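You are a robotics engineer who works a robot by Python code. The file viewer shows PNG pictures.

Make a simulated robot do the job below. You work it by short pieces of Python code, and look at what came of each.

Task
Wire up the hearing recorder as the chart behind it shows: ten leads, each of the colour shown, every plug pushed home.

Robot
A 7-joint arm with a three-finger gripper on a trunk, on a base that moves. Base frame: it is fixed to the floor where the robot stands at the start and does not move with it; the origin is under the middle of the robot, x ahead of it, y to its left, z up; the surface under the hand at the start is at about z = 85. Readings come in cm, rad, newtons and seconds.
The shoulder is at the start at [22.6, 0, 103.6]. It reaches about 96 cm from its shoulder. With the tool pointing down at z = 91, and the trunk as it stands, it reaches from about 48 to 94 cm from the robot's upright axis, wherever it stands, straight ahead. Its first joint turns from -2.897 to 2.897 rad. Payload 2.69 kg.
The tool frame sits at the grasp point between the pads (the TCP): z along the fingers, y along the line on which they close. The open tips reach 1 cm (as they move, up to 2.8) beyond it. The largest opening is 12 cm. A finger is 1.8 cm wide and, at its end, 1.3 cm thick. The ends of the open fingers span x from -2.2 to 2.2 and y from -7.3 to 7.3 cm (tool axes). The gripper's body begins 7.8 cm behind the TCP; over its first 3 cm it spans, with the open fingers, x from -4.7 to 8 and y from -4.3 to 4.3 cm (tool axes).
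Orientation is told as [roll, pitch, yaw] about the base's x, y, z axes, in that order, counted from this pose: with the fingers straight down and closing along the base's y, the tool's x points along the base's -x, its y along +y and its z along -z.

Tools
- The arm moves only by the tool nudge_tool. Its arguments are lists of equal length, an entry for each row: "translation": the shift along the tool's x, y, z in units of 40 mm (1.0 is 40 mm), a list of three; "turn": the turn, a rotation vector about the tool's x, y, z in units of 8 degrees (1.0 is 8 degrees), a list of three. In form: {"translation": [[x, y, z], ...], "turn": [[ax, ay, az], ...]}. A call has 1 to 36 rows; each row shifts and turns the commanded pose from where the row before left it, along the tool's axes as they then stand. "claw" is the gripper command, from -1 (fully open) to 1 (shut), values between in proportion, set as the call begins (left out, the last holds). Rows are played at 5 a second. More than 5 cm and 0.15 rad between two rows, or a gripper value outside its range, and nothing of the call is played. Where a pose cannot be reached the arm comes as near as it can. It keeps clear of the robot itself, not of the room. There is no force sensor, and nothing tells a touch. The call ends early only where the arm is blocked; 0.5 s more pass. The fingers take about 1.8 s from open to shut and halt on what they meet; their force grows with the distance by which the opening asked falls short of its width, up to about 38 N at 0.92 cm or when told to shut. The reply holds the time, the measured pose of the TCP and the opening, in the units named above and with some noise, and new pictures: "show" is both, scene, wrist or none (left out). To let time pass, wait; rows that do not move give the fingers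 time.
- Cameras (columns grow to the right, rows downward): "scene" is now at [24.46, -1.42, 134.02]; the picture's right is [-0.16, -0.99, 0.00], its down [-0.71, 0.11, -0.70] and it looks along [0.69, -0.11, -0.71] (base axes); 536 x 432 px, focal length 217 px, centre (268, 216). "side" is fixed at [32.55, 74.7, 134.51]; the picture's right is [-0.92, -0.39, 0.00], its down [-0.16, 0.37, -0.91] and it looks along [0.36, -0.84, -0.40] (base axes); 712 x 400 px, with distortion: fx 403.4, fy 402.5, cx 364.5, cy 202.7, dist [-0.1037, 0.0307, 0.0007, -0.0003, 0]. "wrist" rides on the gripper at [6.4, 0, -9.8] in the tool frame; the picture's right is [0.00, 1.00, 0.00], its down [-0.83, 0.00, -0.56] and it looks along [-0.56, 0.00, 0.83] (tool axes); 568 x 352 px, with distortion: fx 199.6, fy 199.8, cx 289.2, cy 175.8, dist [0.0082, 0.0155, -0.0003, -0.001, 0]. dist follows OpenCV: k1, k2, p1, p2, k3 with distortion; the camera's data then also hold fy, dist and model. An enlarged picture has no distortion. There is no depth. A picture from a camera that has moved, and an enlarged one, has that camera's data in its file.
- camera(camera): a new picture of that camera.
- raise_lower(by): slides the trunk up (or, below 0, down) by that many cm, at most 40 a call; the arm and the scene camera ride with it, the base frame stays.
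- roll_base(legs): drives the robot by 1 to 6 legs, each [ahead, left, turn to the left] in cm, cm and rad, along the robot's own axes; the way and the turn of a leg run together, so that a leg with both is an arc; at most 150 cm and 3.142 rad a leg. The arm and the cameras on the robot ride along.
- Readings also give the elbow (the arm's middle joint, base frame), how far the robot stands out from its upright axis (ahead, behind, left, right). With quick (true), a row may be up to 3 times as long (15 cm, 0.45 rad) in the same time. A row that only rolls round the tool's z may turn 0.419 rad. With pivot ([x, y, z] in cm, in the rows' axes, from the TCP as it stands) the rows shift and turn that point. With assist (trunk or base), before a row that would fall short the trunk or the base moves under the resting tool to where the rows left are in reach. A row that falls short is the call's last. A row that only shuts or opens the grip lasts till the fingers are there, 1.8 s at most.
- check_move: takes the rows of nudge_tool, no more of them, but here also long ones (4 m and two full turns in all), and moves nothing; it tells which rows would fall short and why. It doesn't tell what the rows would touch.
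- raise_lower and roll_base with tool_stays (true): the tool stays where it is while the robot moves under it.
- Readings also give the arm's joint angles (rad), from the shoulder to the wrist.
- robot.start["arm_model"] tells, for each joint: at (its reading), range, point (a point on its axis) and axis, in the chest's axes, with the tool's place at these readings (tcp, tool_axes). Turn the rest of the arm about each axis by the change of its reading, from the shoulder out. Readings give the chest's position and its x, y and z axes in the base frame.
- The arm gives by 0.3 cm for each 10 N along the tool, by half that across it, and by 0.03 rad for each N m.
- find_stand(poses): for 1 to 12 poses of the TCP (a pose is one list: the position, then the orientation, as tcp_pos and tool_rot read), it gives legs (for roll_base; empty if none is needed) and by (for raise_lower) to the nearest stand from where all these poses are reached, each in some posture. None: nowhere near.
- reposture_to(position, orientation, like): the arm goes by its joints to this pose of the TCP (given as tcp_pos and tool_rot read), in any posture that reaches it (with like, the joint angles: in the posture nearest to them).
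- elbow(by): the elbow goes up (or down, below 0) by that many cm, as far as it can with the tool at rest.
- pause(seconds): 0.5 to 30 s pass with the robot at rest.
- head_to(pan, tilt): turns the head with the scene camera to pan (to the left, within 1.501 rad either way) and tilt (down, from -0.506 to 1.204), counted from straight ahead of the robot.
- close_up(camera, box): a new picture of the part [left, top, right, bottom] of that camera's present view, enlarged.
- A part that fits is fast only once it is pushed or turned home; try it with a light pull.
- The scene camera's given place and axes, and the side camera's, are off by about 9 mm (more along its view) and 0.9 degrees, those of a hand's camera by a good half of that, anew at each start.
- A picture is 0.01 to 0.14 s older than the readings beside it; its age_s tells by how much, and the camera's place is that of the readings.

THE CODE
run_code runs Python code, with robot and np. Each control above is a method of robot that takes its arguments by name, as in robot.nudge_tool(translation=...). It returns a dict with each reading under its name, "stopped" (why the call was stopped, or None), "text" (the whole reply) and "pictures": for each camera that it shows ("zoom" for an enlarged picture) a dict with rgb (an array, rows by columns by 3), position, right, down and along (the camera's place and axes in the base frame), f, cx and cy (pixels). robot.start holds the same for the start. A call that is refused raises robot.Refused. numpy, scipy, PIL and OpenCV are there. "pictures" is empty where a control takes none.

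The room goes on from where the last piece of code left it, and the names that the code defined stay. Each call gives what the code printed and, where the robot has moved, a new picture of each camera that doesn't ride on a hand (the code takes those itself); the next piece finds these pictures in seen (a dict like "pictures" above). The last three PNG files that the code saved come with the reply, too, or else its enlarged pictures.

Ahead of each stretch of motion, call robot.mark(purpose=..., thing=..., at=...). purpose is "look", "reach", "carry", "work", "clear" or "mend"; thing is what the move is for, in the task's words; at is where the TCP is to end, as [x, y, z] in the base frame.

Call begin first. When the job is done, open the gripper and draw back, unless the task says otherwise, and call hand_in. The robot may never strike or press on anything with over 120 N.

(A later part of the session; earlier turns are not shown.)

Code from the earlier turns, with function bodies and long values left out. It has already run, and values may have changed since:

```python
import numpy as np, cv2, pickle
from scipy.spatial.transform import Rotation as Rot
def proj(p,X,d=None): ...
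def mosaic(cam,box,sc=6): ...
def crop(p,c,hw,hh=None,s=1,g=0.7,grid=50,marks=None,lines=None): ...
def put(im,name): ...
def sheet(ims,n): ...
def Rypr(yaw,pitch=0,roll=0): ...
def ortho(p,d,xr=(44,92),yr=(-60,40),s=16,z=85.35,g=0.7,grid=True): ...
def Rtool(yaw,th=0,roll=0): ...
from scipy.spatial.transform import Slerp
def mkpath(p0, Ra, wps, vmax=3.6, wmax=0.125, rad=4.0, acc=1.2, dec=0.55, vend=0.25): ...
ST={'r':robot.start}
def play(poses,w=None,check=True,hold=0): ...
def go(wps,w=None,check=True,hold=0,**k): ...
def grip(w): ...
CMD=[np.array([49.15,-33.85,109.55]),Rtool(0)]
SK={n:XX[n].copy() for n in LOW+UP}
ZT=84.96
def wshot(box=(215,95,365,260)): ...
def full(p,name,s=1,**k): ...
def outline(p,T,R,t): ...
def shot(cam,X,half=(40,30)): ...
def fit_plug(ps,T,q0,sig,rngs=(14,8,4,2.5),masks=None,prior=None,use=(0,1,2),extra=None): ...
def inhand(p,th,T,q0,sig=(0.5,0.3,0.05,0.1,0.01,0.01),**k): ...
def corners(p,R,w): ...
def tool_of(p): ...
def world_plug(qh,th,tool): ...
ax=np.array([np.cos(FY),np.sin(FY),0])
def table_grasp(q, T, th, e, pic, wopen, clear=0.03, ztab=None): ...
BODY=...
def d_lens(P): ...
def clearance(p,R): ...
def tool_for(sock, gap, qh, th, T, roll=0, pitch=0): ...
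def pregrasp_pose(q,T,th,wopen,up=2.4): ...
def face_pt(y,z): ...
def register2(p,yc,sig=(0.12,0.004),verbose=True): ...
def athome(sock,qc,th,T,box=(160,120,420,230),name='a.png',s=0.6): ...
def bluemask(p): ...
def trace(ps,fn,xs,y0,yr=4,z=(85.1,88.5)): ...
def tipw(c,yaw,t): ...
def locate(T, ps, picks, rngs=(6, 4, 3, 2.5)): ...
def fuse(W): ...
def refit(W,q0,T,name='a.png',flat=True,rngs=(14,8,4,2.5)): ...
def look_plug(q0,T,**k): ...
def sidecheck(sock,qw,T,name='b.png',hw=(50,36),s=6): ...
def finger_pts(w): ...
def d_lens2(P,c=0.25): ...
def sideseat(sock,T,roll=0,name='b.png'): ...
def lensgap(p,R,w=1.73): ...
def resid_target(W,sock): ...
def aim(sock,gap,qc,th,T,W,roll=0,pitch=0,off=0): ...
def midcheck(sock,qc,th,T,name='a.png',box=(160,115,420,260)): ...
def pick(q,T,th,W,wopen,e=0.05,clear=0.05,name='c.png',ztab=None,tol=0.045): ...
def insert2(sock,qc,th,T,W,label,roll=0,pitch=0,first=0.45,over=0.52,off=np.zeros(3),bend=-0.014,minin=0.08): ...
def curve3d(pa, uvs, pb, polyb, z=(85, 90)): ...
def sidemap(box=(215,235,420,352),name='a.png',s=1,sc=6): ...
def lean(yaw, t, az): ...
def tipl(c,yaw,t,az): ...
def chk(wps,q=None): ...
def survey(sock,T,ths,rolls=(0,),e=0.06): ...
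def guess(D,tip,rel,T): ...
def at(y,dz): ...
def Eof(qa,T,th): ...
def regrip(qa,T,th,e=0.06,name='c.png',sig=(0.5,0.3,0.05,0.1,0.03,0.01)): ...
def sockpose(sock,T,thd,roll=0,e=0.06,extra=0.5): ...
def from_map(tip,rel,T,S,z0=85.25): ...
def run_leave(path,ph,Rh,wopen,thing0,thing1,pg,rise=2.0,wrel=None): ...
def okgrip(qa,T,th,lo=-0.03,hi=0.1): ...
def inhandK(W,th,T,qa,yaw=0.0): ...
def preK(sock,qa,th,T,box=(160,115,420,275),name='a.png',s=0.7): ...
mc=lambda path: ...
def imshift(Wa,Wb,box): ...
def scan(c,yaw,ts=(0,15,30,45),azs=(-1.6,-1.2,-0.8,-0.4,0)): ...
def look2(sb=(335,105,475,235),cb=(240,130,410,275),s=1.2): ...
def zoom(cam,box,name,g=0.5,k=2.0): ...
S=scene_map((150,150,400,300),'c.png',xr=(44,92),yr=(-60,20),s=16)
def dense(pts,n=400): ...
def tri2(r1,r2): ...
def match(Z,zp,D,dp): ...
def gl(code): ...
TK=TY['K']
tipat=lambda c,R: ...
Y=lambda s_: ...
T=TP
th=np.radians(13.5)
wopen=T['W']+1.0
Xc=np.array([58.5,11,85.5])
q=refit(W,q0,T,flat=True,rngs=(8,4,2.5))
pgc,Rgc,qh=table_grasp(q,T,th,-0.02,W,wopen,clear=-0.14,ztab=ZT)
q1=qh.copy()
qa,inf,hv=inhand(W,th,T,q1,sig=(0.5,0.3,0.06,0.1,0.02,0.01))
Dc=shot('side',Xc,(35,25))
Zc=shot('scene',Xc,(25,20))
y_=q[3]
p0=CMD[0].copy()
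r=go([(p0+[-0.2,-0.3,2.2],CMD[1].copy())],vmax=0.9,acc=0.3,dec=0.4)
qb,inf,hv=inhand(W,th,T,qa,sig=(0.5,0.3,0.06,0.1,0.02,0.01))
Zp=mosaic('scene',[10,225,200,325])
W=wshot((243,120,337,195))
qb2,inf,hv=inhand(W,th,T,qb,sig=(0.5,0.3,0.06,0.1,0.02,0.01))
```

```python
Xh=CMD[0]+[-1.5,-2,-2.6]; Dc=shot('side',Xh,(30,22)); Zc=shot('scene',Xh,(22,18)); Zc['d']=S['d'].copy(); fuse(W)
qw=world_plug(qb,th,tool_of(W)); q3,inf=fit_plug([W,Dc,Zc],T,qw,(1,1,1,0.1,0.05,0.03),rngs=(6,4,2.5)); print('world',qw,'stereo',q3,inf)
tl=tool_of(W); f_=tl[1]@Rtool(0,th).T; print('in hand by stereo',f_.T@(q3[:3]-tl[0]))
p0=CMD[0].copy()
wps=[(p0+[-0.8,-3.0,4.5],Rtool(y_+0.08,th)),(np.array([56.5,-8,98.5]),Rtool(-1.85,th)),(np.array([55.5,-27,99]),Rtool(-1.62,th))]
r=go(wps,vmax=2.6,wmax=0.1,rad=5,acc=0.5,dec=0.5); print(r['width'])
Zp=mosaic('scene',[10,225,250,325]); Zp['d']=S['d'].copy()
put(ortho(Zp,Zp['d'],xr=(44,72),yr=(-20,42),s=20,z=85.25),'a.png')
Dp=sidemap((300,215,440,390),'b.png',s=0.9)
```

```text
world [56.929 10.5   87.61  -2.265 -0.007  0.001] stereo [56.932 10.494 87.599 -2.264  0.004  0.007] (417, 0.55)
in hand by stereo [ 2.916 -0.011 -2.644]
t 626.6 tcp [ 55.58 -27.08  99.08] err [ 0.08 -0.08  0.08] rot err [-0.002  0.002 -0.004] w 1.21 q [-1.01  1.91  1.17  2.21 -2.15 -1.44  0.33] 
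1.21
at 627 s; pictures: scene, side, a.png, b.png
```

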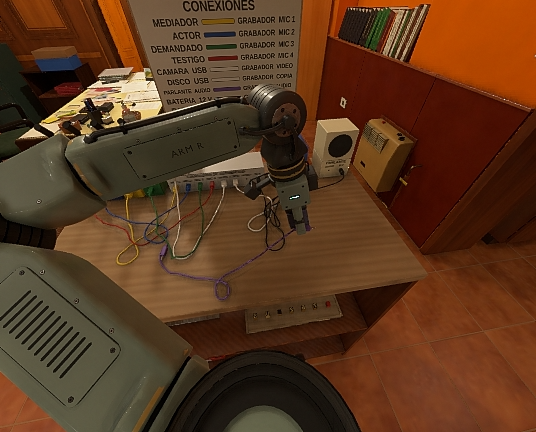

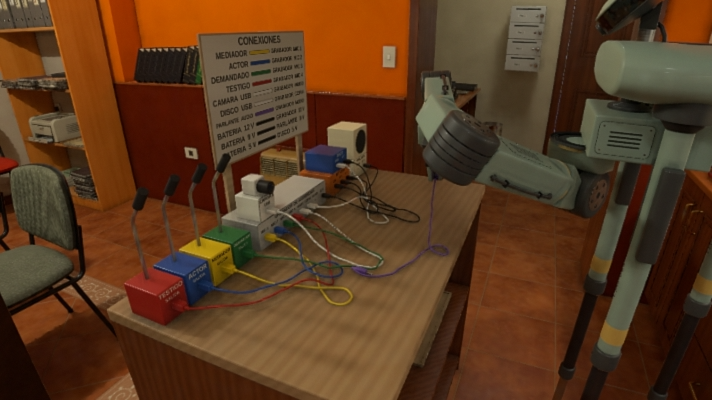

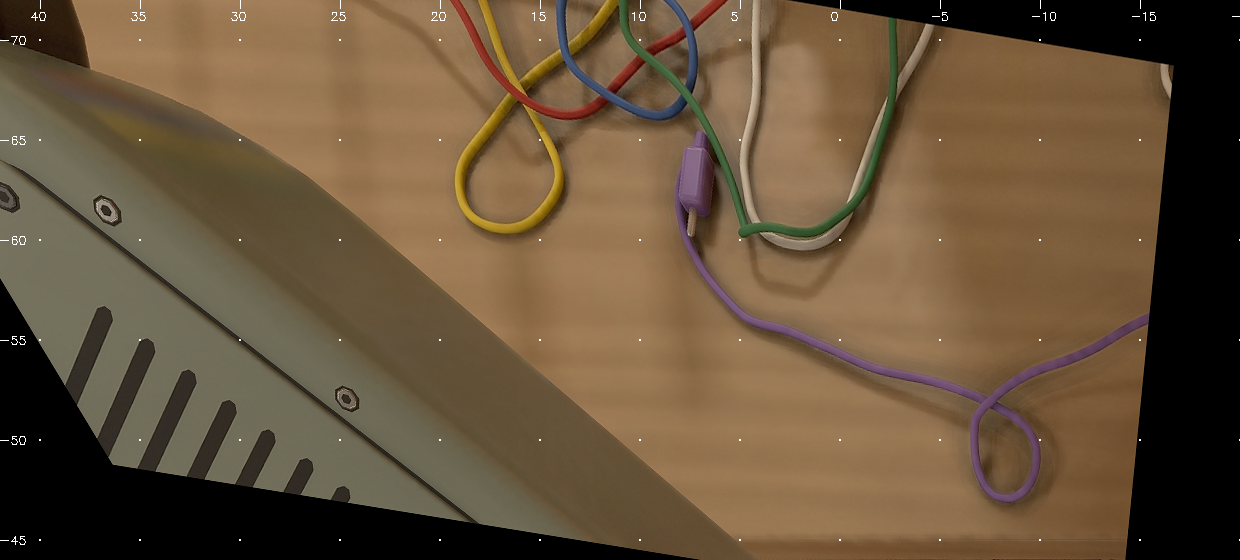

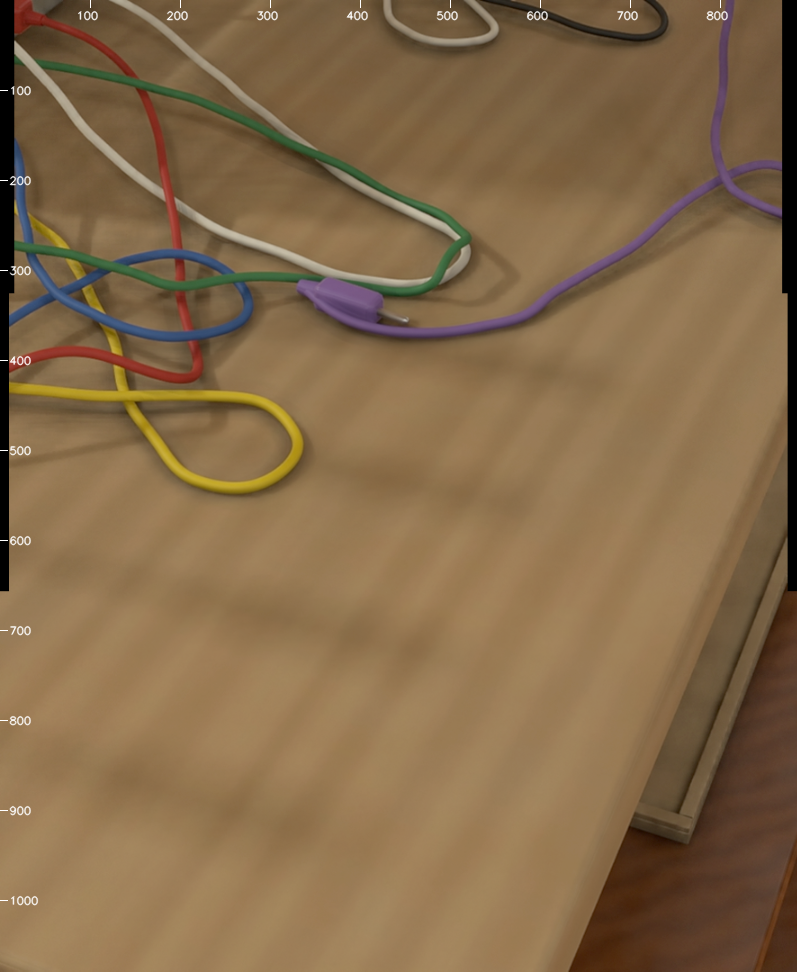

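```python
def Rr(yaw,roll_deg,pitch_deg=0):
    return Rot.from_euler('ZYX',[yaw,np.radians(pitch_deg),np.radians(roll_deg)]).as_matrix()@Rtool(0,th)
print(np.round(Rr(-1.57,45),2)); print(np.round(Rr(-1.57,-45),2))
for ro in (0,25,40,55):
    print('roll',ro)
    chk([(np.array([56,-20,115]),Rr(-1.62,ro*0.5)),(np.array([55,-14,133]),Rr(-1.62,ro)),(np.array([52,-26,132]),Rr(-1.62,ro)),(np.array([53,-48,114]),Rr(-1.5,ro*0.5)),(np.array([56,-57,100]),Rr(-1.3,0))])
print(ST['r']['text'])
```

```text
[[ 0.16  0.71  0.69]
 [ 0.97  0.   -0.23]
 [-0.17  0.71 -0.69]]
[[-0.17  0.71 -0.69]
 [ 0.97  0.   -0.23]
 [-0.17 -0.71 -0.69]]
roll 0
[ 56 -20 115] [-1.05  1.95  0.85  1.88 -2.34 -1.85  0.43] 0.0 0.16
[ 55 -14 133] [-1.1   2.16  0.79  1.27 -2.51 -2.01  0.69] 0.293 0.0
[ 52 -26 132] [-0.78  2.16  0.71  1.4  -2.46 -2.01  0.28] 0.1831 0.0
[ 53 -48 114] [-0.21  1.97  1.    1.7  -2.04 -1.8  -0.22] 0.0 0.2
[ 56 -57 100] [-0.03  1.81  1.27  1.71 -1.75 -1.61 -0.44] 0.0 0.36
roll 25
[ 56 -20 115] [-1.13  1.92  0.75  2.02 -2.21 -1.76  0.44] 0.0 0.24
[ 55 -14 133] [-1.24  2.15  0.52  1.58 -2.24 -1.93  0.71] 0.0 0.01
[ 52 -26 132] [-0.87  2.16  0.49  1.68 -2.15 -1.98  0.32] 0.0322 0.0
[ 53 -48 114] [-0.21  2.01  0.98  1.81 -1.89 -1.81 -0.25] 0.0 0.16
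[ 56 -57 100] [-0.03  1.81  1.27  1.71 -1.75 -1.61 -0.44] 0.0 0.36
roll 40
[ 56 -20 115] [-1.17  1.9   0.7   2.1  -2.14 -1.7   0.44] 0.0 0.26
[ 55 -14 133] [-1.33  2.06  0.41  1.78 -2.11 -1.76  0.72] 0.0 0.1
[ 52 -26 132] [-1.    2.16  0.4   1.86 -2.02 -1.83  0.35] 0.0049 0.0
[ 53 -48 114] [-0.21  2.03  0.98  1.88 -1.8  -1.82 -0.27] 0.0 0.14
[ 56 -57 100] [-0.03  1.81  1.27  1.71 -1.75 -1.61 -0.44] 0.0 0.36
roll 55
[ 56 -20 115] [-1.21  1.88  0.66  2.19 -2.06 -1.64  0.44] 0.0 0.29
[ 55 -14 133] [-1.4   1.96  0.34  1.98 -1.96 -1.59  0.71] 0.0 0.2
[ 52 -26 132] [-1.09  2.12  0.33  2.06 -1.86 -1.7   0.34] 0.0 0.04
[ 53 -48 114] [-0.2   2.05  0.98  1.95 -1.71 -1.83 -0.29] 0.0 0.12
[ 56 -57 100] [-0.03  1.81  1.27  1.71 -1.75 -1.61 -0.44] 0.0 0.36
time_s: 626.6
tcp_pos: [55.58, -27.08, 99.08]
tool_rot: [-0.002, -0.238, -1.624]
width: 1.21
joint angles: [-1.012, 1.906, 1.173, 2.211, -2.155, -1.445, 0.333]
elbow: [43.13, 11.98, 116.73]
joints allow a turn about the tool's z of: [2.793, -3.491]
trunk travel left (down, up): [-61.4, -0.1]
robot x, y, heading: [0.29, -14.64, -0.004]
stands out: [60.5, 30.6, 33.2, 30.6]
chest position: [12.67, -14.73, 103.67]
chest axes: [[1.0, -0.0018, -0.0001], [0.0018, 1.0, 0.0], [0.0001, 0.0, 1.0]]
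head pan, tilt: [-0.159, 0.796]
at 627 s; pictures: none, as the robot has not moved
```

```python
wps=[(np.array([53.5,-36,105]),Rtool(-1.62,th)),(np.array([52,-46,106]),Rtool(-1.62,th))]
r=go(wps,vmax=2.0,wmax=0.1,rad=5,acc=0.5,dec=0.5); print(r['width'])
Zp=mosaic('scene',[100,225,330,325]); Zp['d']=S['d'].copy()
put(ortho(Zp,Zp['d'],xr=(44,72),yr=(-40,20),s=20,z=85.25),'a.png')
Dp=sidemap((320,170,470,300),'b.png',s=1.1)
```

```text
t 629.6 tcp [ 51.93 -46.14 106.06] err [-0.07 -0.14  0.06] rot err [ 0.    -0.003 -0.001] w 1.21 q [-0.35  1.92  1.1   1.94 -2.04 -1.62 -0.12] 
1.21
at 630 s; pictures: scene, side, a.png, b.png
```

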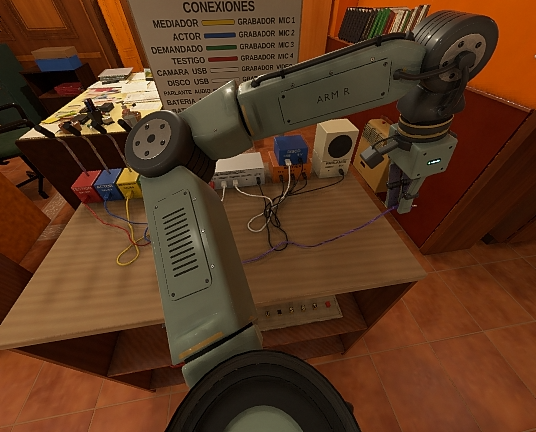

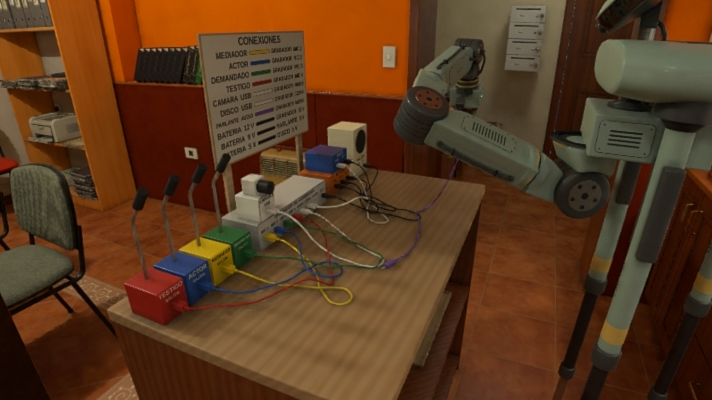

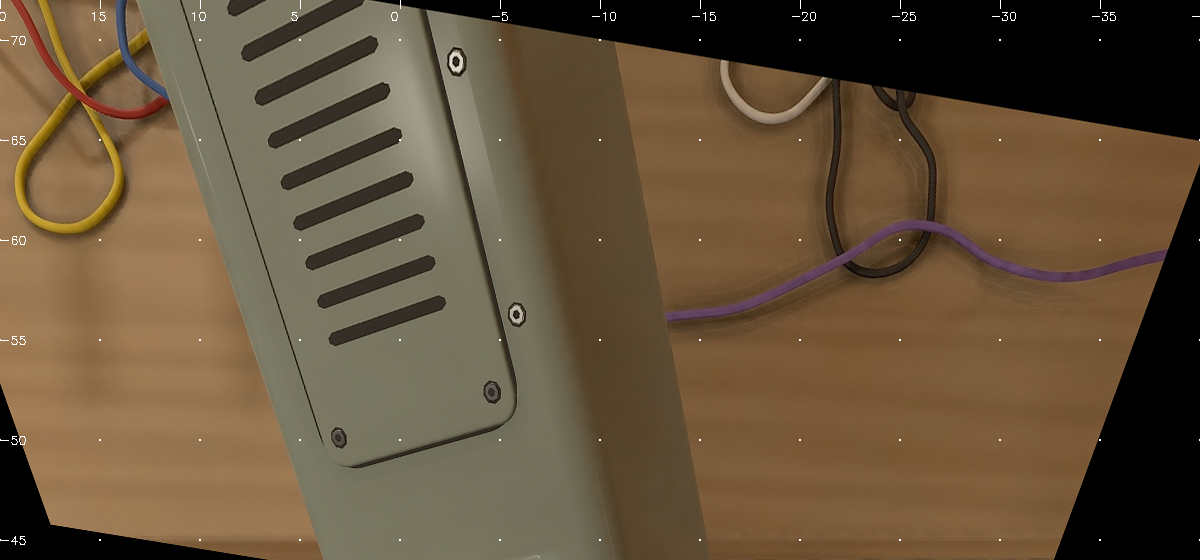

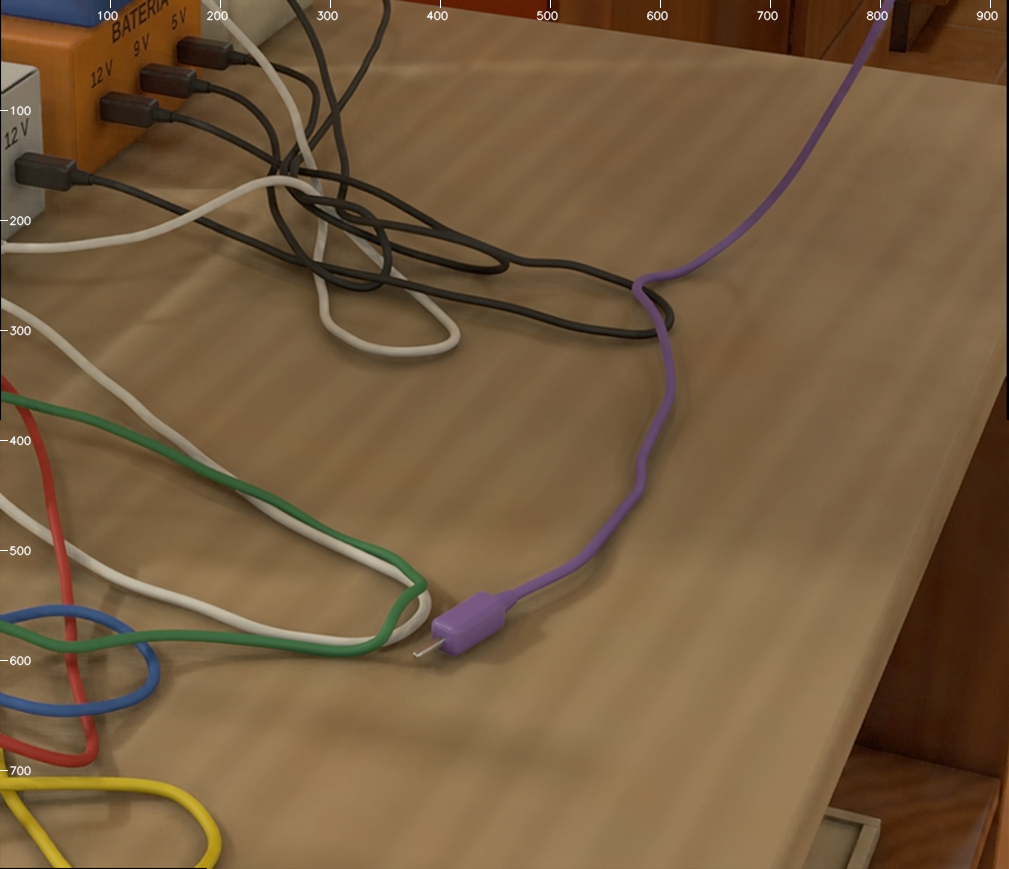

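```python
qP1=guess(Dp,(415/1.1,657/1.1),(515/1.1,597/1.1),T); qP1,inf=fit_plug([Dp],T,qP1,(1,1,0.03,0.3,0.01,0.01),rngs=(6,4,2.5)); print(qP1,inf)
Z=mosaic('scene',[280,160,360,205]); Z['d']=S['d'].copy(); full(Z,'a.png',s=2,grid=100,g=0.6)
D=sidemap((335,160,395,200),'b.png',s=1.8)
W=wshot((243,120,337,195)); qb2,inf,hv=inhand(W,th,T,qb,sig=(0.5,0.3,0.01,0.1,0.005,0.01)); print('in hand',qb2,qb2-qb,inf); full(W,'c.png',s=1.0,lines=outline(hv,T,Rypr(*qb2[3:]),qb2[:3]),g=0.6,grid=0)
print(BODY['box'].min(0),BODY['box'].max(0))
```

```text
len 5.176473652759695 model 4.915808851561603
[58.401  3.171 85.539  1.219  0.    -0.   ] (85, 0.1)
tool by camera - cmd [ 0.143 -0.034  0.026] [-0.226 -0.935  5.199]
in hand [ 2.914 -0.013 -2.636  0.002 -0.01   0.002] [-0.     0.004 -0.002  0.    -0.001  0.001] (267, 0.3)
[ -4.7  -1.6 -12.7] [-2.7   1.6  -8.85]
at 630 s; pictures: a.png, b.png, c.png
```

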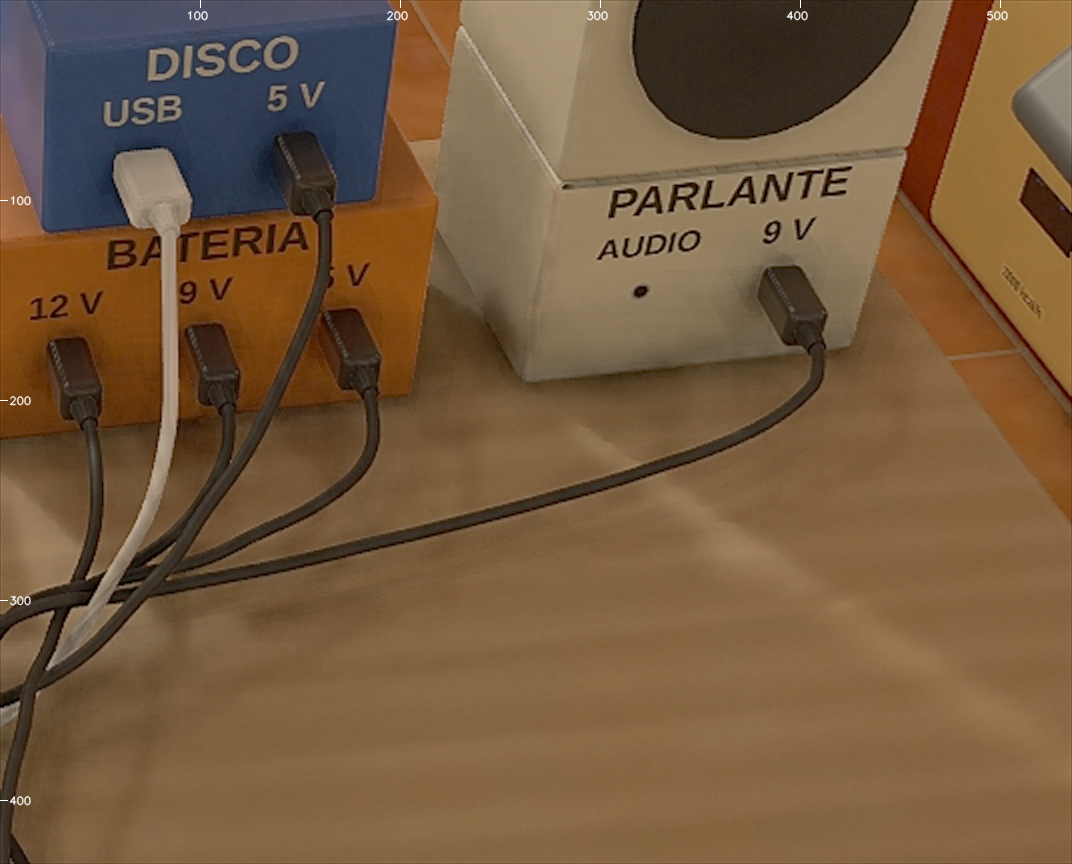

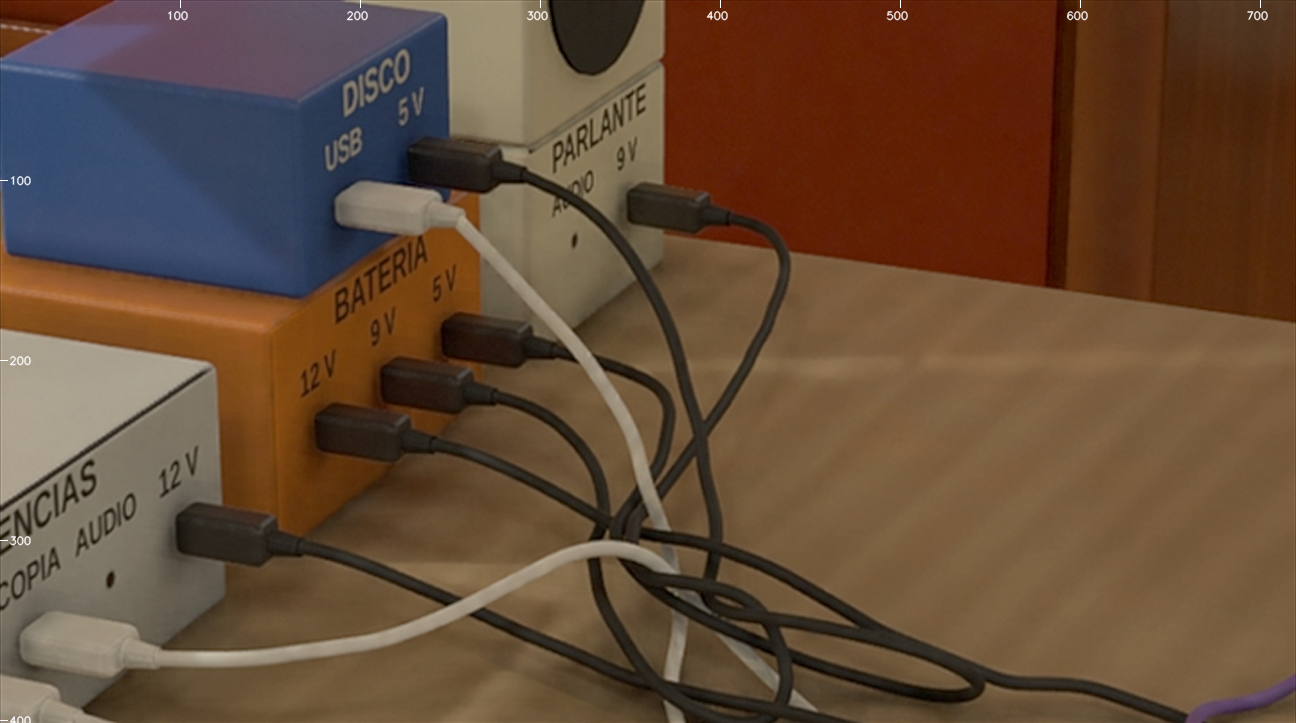

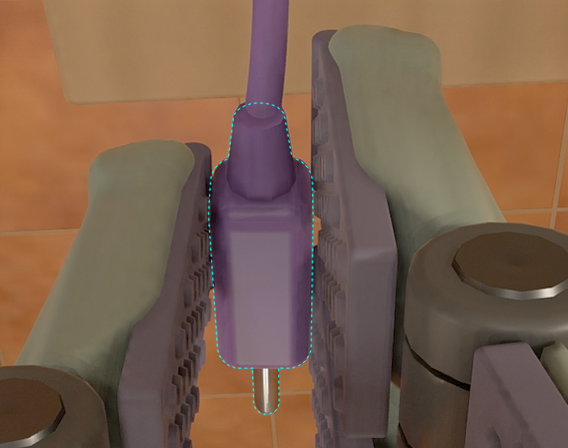

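```python
match(Z,np.array([(818,360),(805,393),(770,422),(720,445),(660,467),(600,485),(500,511),(400,537)])/2,D,np.array([(730,217),(765,228),(783,258),(779,300),(760,345),(730,395),(690,450),(650,498)])/1.8)
qa=qb2.copy(); qa[2]=-2.64; qa[0]=2.918; qa[4]=-0.003; qa[5]=0
for pt in (0,-0.015):
    pt_,Rt_=tool_for('PAU',-T['pl'],qa,th,T,pitch=pt); print(pt,pt_,{k:v for k,v in clearance(pt_,Rt_).items() if v})
pi_,Ri=tool_for('PAU',0.7,qa,th,T,pitch=-0.015); print(np.round(corners(pi_,Ri,1.2),2))
qs=sideseat('D5',TK)
```

```text
[409. 180.] [([83.62, -51.75, 88.3], np.float64(0.01), [416.0, 122.0])]
[402. 196.] [([82.4, -50.89, 88.09], np.float64(0.01), [430.0, 132.0])]
[385. 211.] [([81.5, -49.51, 87.88], np.float64(0.0), [435.0, 145.0])]
[360. 222.] [([80.8, -47.73, 87.8], np.float64(0.0), [435.0, 157.0])]
[330. 234.] [([80.21, -45.73, 87.73], np.float64(0.0), [432.0, 170.0])]
[300. 242.] [([79.72, -43.77, 87.72], np.float64(0.0), [427.0, 183.0])]
[250. 256.] [([79.04, -40.61, 87.74], np.float64(0.0), [416.0, 202.0])]
[200. 268.] [([78.66, -37.63, 87.53], np.float64(0.0), [402.0, 225.0])]
0 [ 85.325 -47.956  90.764] {'box': {'spk': 0.39}}
-0.015 [ 85.285 -47.956  90.7  ] {'box': {'spk': 0.58}}
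[[ 83.07 -48.56  87.88]
 [ 83.07 -49.86  87.88]
 [ 84.81 -48.56  88.32]
 [ 84.82 -49.86  88.32]
 [ 81.81 -47.36  87.56]
 [ 81.81 -46.06  87.56]
 [ 83.55 -47.36  88.  ]
 [ 83.55 -46.06  88.  ]
 [ 84.33 -47.36  88.2 ]
 [ 84.33 -46.06  88.2 ]
 [ 86.07 -47.36  88.64]
 [ 86.07 -46.06  88.64]]
no sockets []
D5 gap 0.004 [-0.004  0.    -0.001 -0.    -0.    -0.021] (51, 0.22)
at 630 s; pictures: b.png
```

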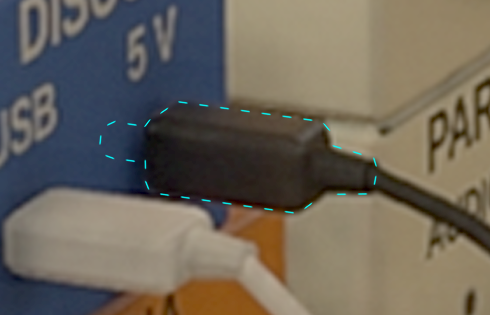

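```python
wps=[(np.array([53.0,-59.0,102.5]),Rtool(-1.5,th)),(np.array([69,-54,97.5]),Rtool(-0.6,th)),(pi_+[-4.0,-0.5,3.0],Rtool(-0.05,th)),(pi_+[-1.2,0,1.4],Ri),(pi_,Ri)]
chk(wps)
r=go(wps,vmax=2.4,wmax=0.11,rad=3.5,acc=0.5,dec=0.4,vend=0.15); print(r['width'])
W=wshot((160,115,420,275)); register2(W,SK['PAU'][1])
qc,inf,hv=inhand(W,th,T,qa,sig=(0.3,0.1,0.01,0.02,0.004,0.005)); print('in hand',qc,qc-qa,inf)
tl=tool_of(W); print('tool-cmd',tl[0]-CMD[0],Rot.from_matrix(tl[1]@CMD[1].T).as_rotvec()*1000)
qw=world_plug(qc,th,tl); print('tip-socket',qw[:3]+Rypr(*qw[3:])[:,0]*T['pl']-SK['PAU'],qw[3:])
full(W,'a.png',s=0.7,lines=outline(W,T,Rypr(*qw[3:]),qw[:3]),g=0.6,marks=[proj(W,SK[n],W['d']) for n in SK],grid=0)
c_=proj(W,qw[:3],W['d']); put(crop(W,c_-[0,20],110,150,s=2.6,g=0.5,grid=0,lines=outline(W,T,Rypr(*qw[3:]),qw[:3]),marks=[proj(W,SK['PAU'],W['d'])]),'c.png')
Dk=sidecheck('PAU',qw,T)
```

```text
[ 53.  -59.  102.5] [ 0.04  1.83  1.24  1.67 -1.81 -1.64 -0.28] 0.0 0.33
[ 69.  -54.   97.5] [-0.06  1.81  1.39  1.49 -1.62 -1.61 -0.85] 0.0 0.36
[ 79.3 -48.5  93.7] [-0.06  1.78  1.5   1.25 -1.53 -1.6  -1.14] 0.0 0.38
[ 82.1 -48.   92.1] [-0.03  1.75  1.52  1.16 -1.49 -1.58 -1.12] 0.0 0.41
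[ 83.3 -48.   90.7] [-0.02  1.73  1.53  1.11 -1.47 -1.56 -1.09] 0.0 0.44
t 635.5 tcp [ 83.21 -48.03  90.62] err [-0.072 -0.069 -0.08 ] rot err [ 0.005 -0.    -0.005] w 1.24 q [-0.02  1.81  1.67  1.11 -1.61 -1.48 -1.09] 
1.24
tool by camera - cmd [-0.117 -0.101  0.036] [ 1.318 -1.033 -0.304]
no sockets ['PAU']
reg [] [] labels 14 med 0.25 y -54.3 -38.5 [0.092 0.04  0.089] [-0.82   2.616  1.273]
in hand [ 2.914 -0.019 -2.641 -0.003 -0.003  0.001] [-0.004 -0.006 -0.001 -0.004 -0.     0.001] (264, 0.46)
tool-cmd [-0.019  0.021  0.013] [ 4.014 -1.861  0.786]
tip-socket [-0.718  0.022  0.02 ] [-0.001 -0.017  0.005]
at 636 s; pictures: scene, side, a.png, c.png, b.png
```

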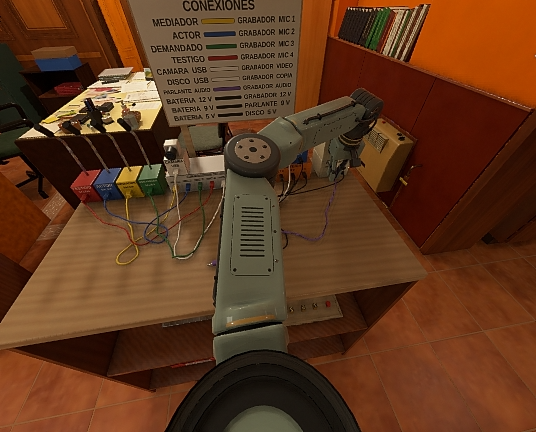

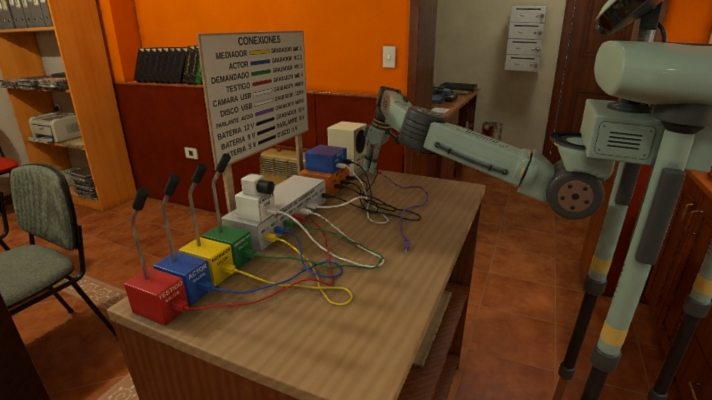

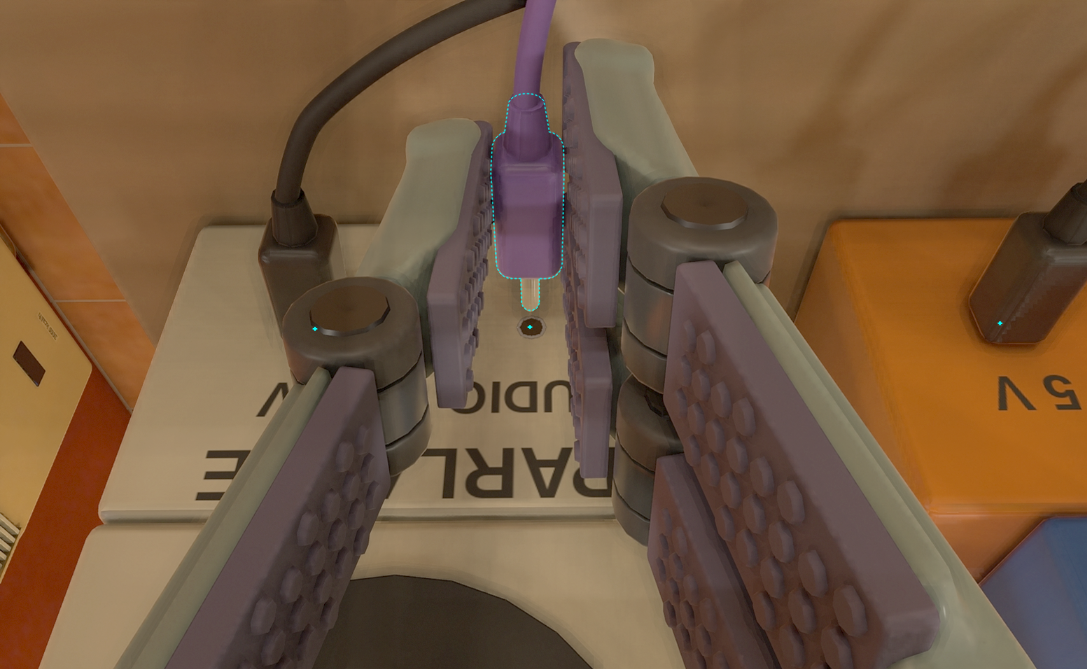

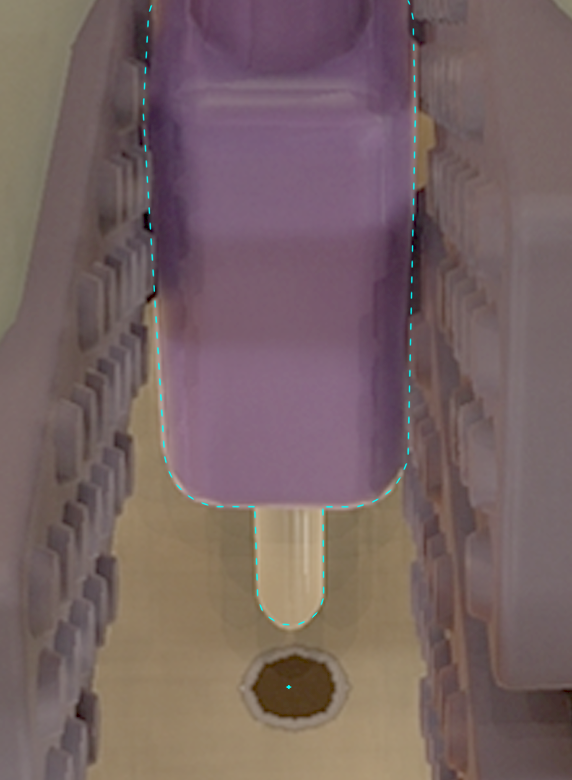

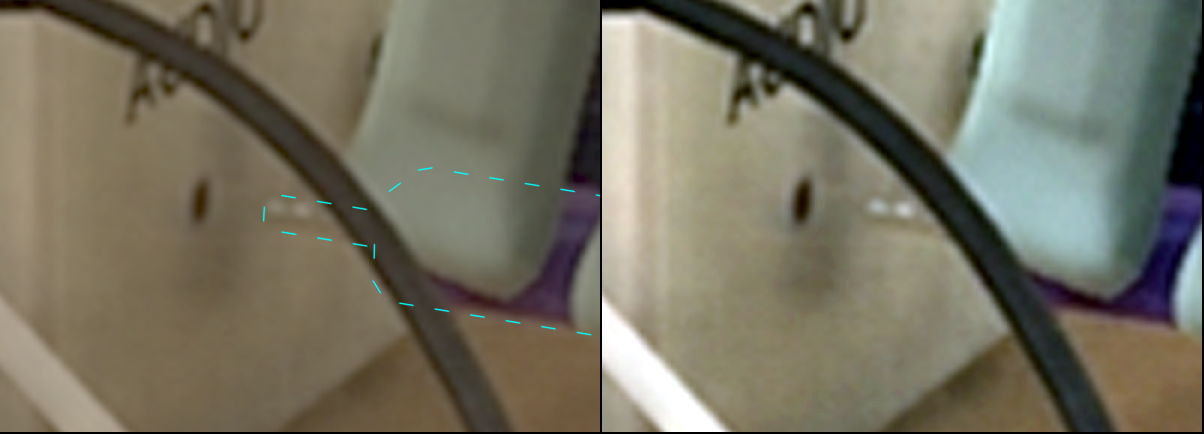

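```python
ph,Rh,A=insert2('PAU',qc,th,T,W,'purple lead plug into PARLANTE AUDIO',pitch=-0.015,first=0.6,over=0.5,bend=-0.004,off=np.array([0,0.023,0.01]),minin=0.2)
if ph is not None: W2,qd,qw=athome('PAU',qc,th,T)
D=sidemap((345,115,395,180),'c.png',s=1.6)
```

```text
t 637.4 tcp [ 84.39 -47.95  90.76] err [-0.21   0.011  0.069] rot err [ 0.008 -0.002  0.002] w 1.24 q [ 0.01  1.8   1.67  1.04 -1.6  -1.48 -1.05] 
tool by camera - cmd [-0.106 -0.006  0.055] [ 6.697 -1.202  5.453]
no sockets []
reg [] [] labels 11 med 0.38 y -54.3 -39.1 [ 0.006 -0.063 -0.054] [2.016 0.303 1.986]
shift in hand [ 0.014 -0.001 -0.002 -0.    -0.001  0.003] (225, 0.57)
tool-cmd [-0.204  0.002  0.027] [8.368 0.819 4.346]
tip-socket [0.421 0.031 0.012] [ 0.006 -0.015  0.007]
t 638.6 tcp [ 85.25 -48.04  90.84] err [-0.548 -0.082  0.157] rot err [0.011 0.012 0.002] w 1.17 q [ 0.04  1.79  1.67  0.96 -1.6  -1.5  -1.01] 
tool by camera - cmd [-0.471 -0.143  0.049] [ 8.699 13.012  5.526]
no sockets []
reg [] [] labels 9 med 0.29 y -54.3 -53.1 [ 0.129  0.014 -0.032] [ 0.235  0.481 -0.991]
shift in hand [ 0.009 -0.001 -0.002 -0.    -0.     0.001] (224, 0.52)
tool-cmd [-0.488 -0.008  0.08 ] [ 8.289 13.246  6.549]
face-socket [0.    0.022 0.006] [ 0.008 -0.004  0.006] {'box': {'spk': 0.42}}
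PAU gap -0.005 [ 0.005  0.013 -0.003  0.    -0.     0.001] (224, 0.44)
at 639 s; pictures: scene, side, b.png, a.png, c.png
```

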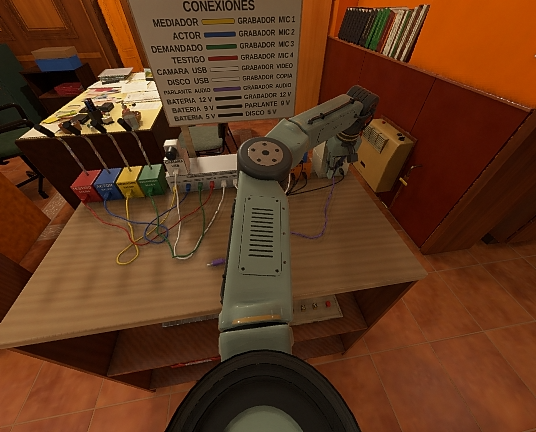

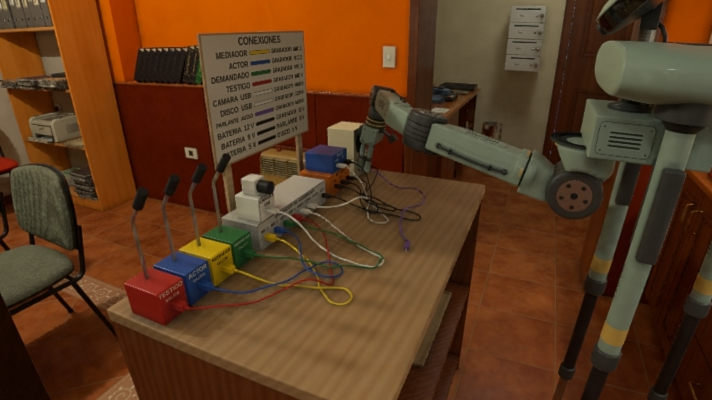

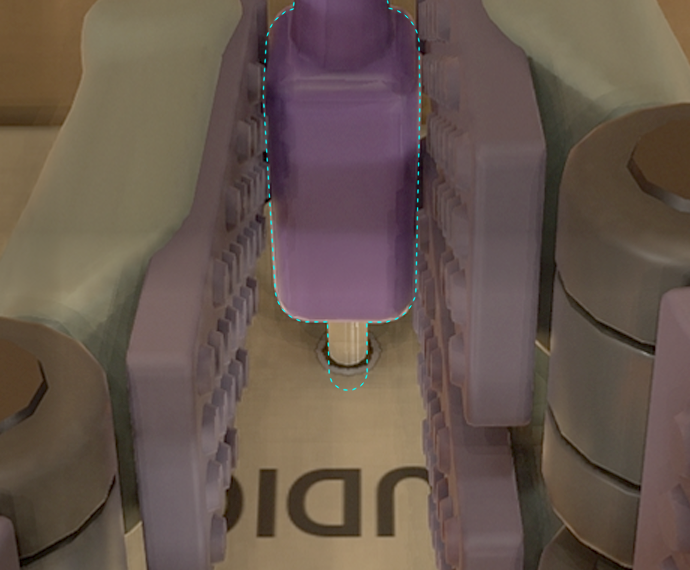

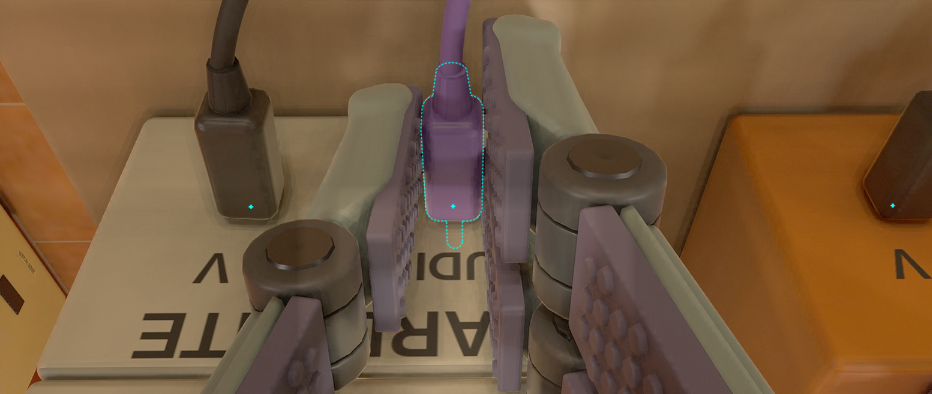

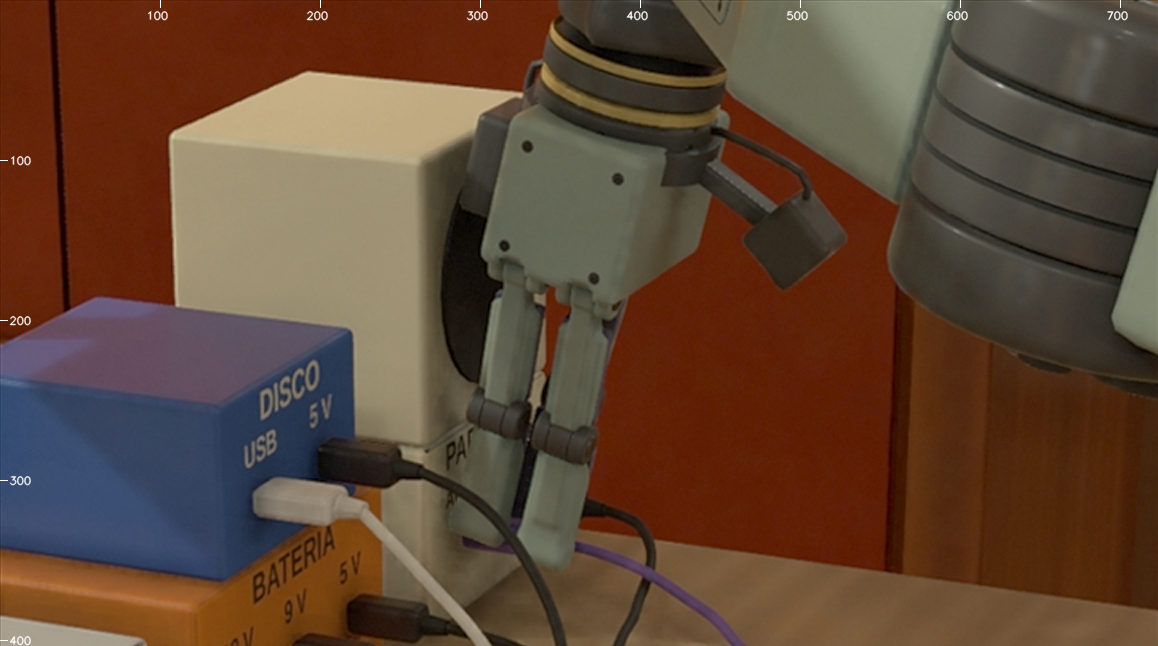

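```python
Zq=mosaic('scene',[180,240,250,285]); Zq['d']=S['d'].copy(); full(Zq,'a.png',s=2.2,grid=100,g=0.6)
Dq=sidemap((350,195,450,270),'b.png',s=1.6)
```

```text
at 639 s; pictures: a.png, b.png
```

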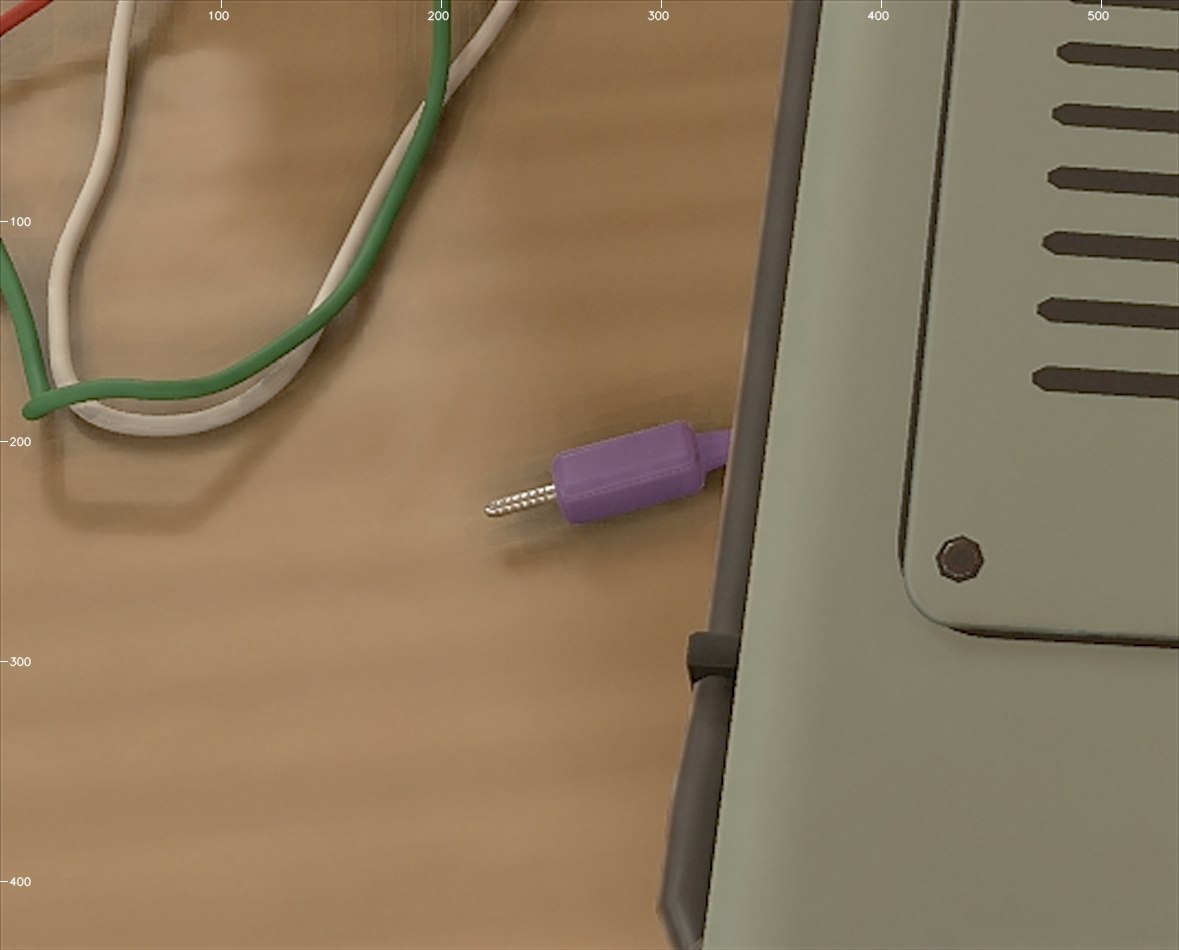

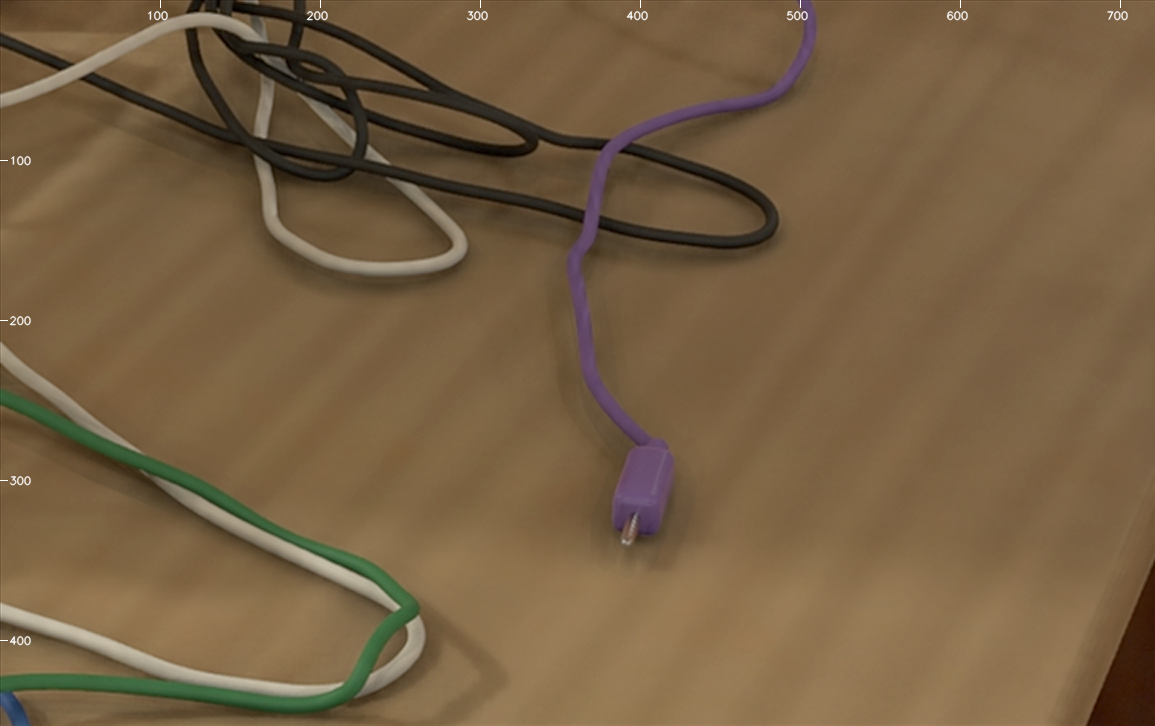

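```python
q0=guess(Zq,(486/2.2,510/2.2),(735/2.2,446/2.2),T); q0,inf=fit_plug([Dq],T,q0,(0.3,0.3,0.03,0.1,0.01,0.01),rngs=(6,4,2.5)); print(q0,inf)
thP=th; th=np.radians(6); q0[2]=ZT+T['H']/2; q0[4:]=0
pg,Rg=pregrasp_pose(q0,T,th,wopen); print(pg)
mid=Slerp([0,1],Rot.from_matrix([Rh,Rg]))
wps=[(ph+[-1.8,0,2.6],Rh),(np.array([77.5,-45,96.0]),mid(0.12).as_matrix()),(np.array([65,-24,95.5]),mid(0.62).as_matrix()),(pg+[0.6,-2.0,5.0],mid(0.96).as_matrix()),(pg+[0,0,2.4],Rg)]
chk(wps+[(pg,Rg)])
```

```text
len 4.834294451941507 model 4.915808851561603
[56.7   -5.98  85.541  1.725 -0.    -0.   ] (59, 0.08)
[57.088 -8.478 87.968]
[ 83.5 -48.   93.3] [-0.    1.76  1.51  1.07 -1.49 -1.59 -1.07] 0.0 0.41
[ 77.5 -45.   96. ] [-0.15  1.84  1.49  1.36 -1.59 -1.66 -1.43] 0.0 0.33
[ 65.  -24.   95.5] [-0.78  1.91  1.36  2.01 -1.83 -1.69 -2.34] 0.0 0.26
[ 57.7 -10.5  93. ] [-1.26  1.93  1.34  2.25 -1.93 -1.61 -2.68] 0.0 0.24
[57.1 -8.5 90.4] [-1.31  1.9   1.4   2.28 -1.88 -1.58 -2.71] 0.0 0.26
[57.1 -8.5 88. ] [-1.3   1.87  1.46  2.3  -1.83 -1.55 -2.72] 0.0 0.27
at 639 s; pictures: none, as the robot has not moved
```

```python
path=mkpath(ph-ax*0.04,Rh,wps,vmax=3.5,wmax=0.135,rad=4,acc=0.7,dec=0.5); print(len(path))
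r=run_leave(path,ph,Rh,wopen,'purple lead plug in PARLANTE AUDIO','purple lead second plug (to GRABADOR AUDIO)',pg)
qs=sideseat('PAU',T)
W,q=look_plug(q0,T)
```

```text
22
t 640.3 tcp [ 82.74 -47.44  93.48] err [ 0.093 -0.016  0.023] rot err [0.001 0.    0.002] w 2.2 q [-0.04  1.84  1.64  1.13 -1.63 -1.51 -1.1 ] 
t 644.4 tcp [57.14 -8.52 90.35] err [ 0.052 -0.042 -0.018] rot err [ 0.006  0.004 -0.007] w 2.2 q [-1.31  1.89  1.41  2.28 -1.88 -1.58 -2.7 ] 
PAU gap -0.011 [ 0.011 -0.002  0.005  0.     0.     0.006] (48, 0.35)
tool by camera - cmd [0.202 0.01  0.049] [ 5.366  3.617 -0.734]
plug [56.709 -5.862 85.514  1.724  0.001 -0.   ] moved [ 0.008  0.117 -0.024 -0.001  0.001 -0.   ] (268, 0.13) low 84.938
at 644 s; pictures: scene, side, b.png, a.png
```

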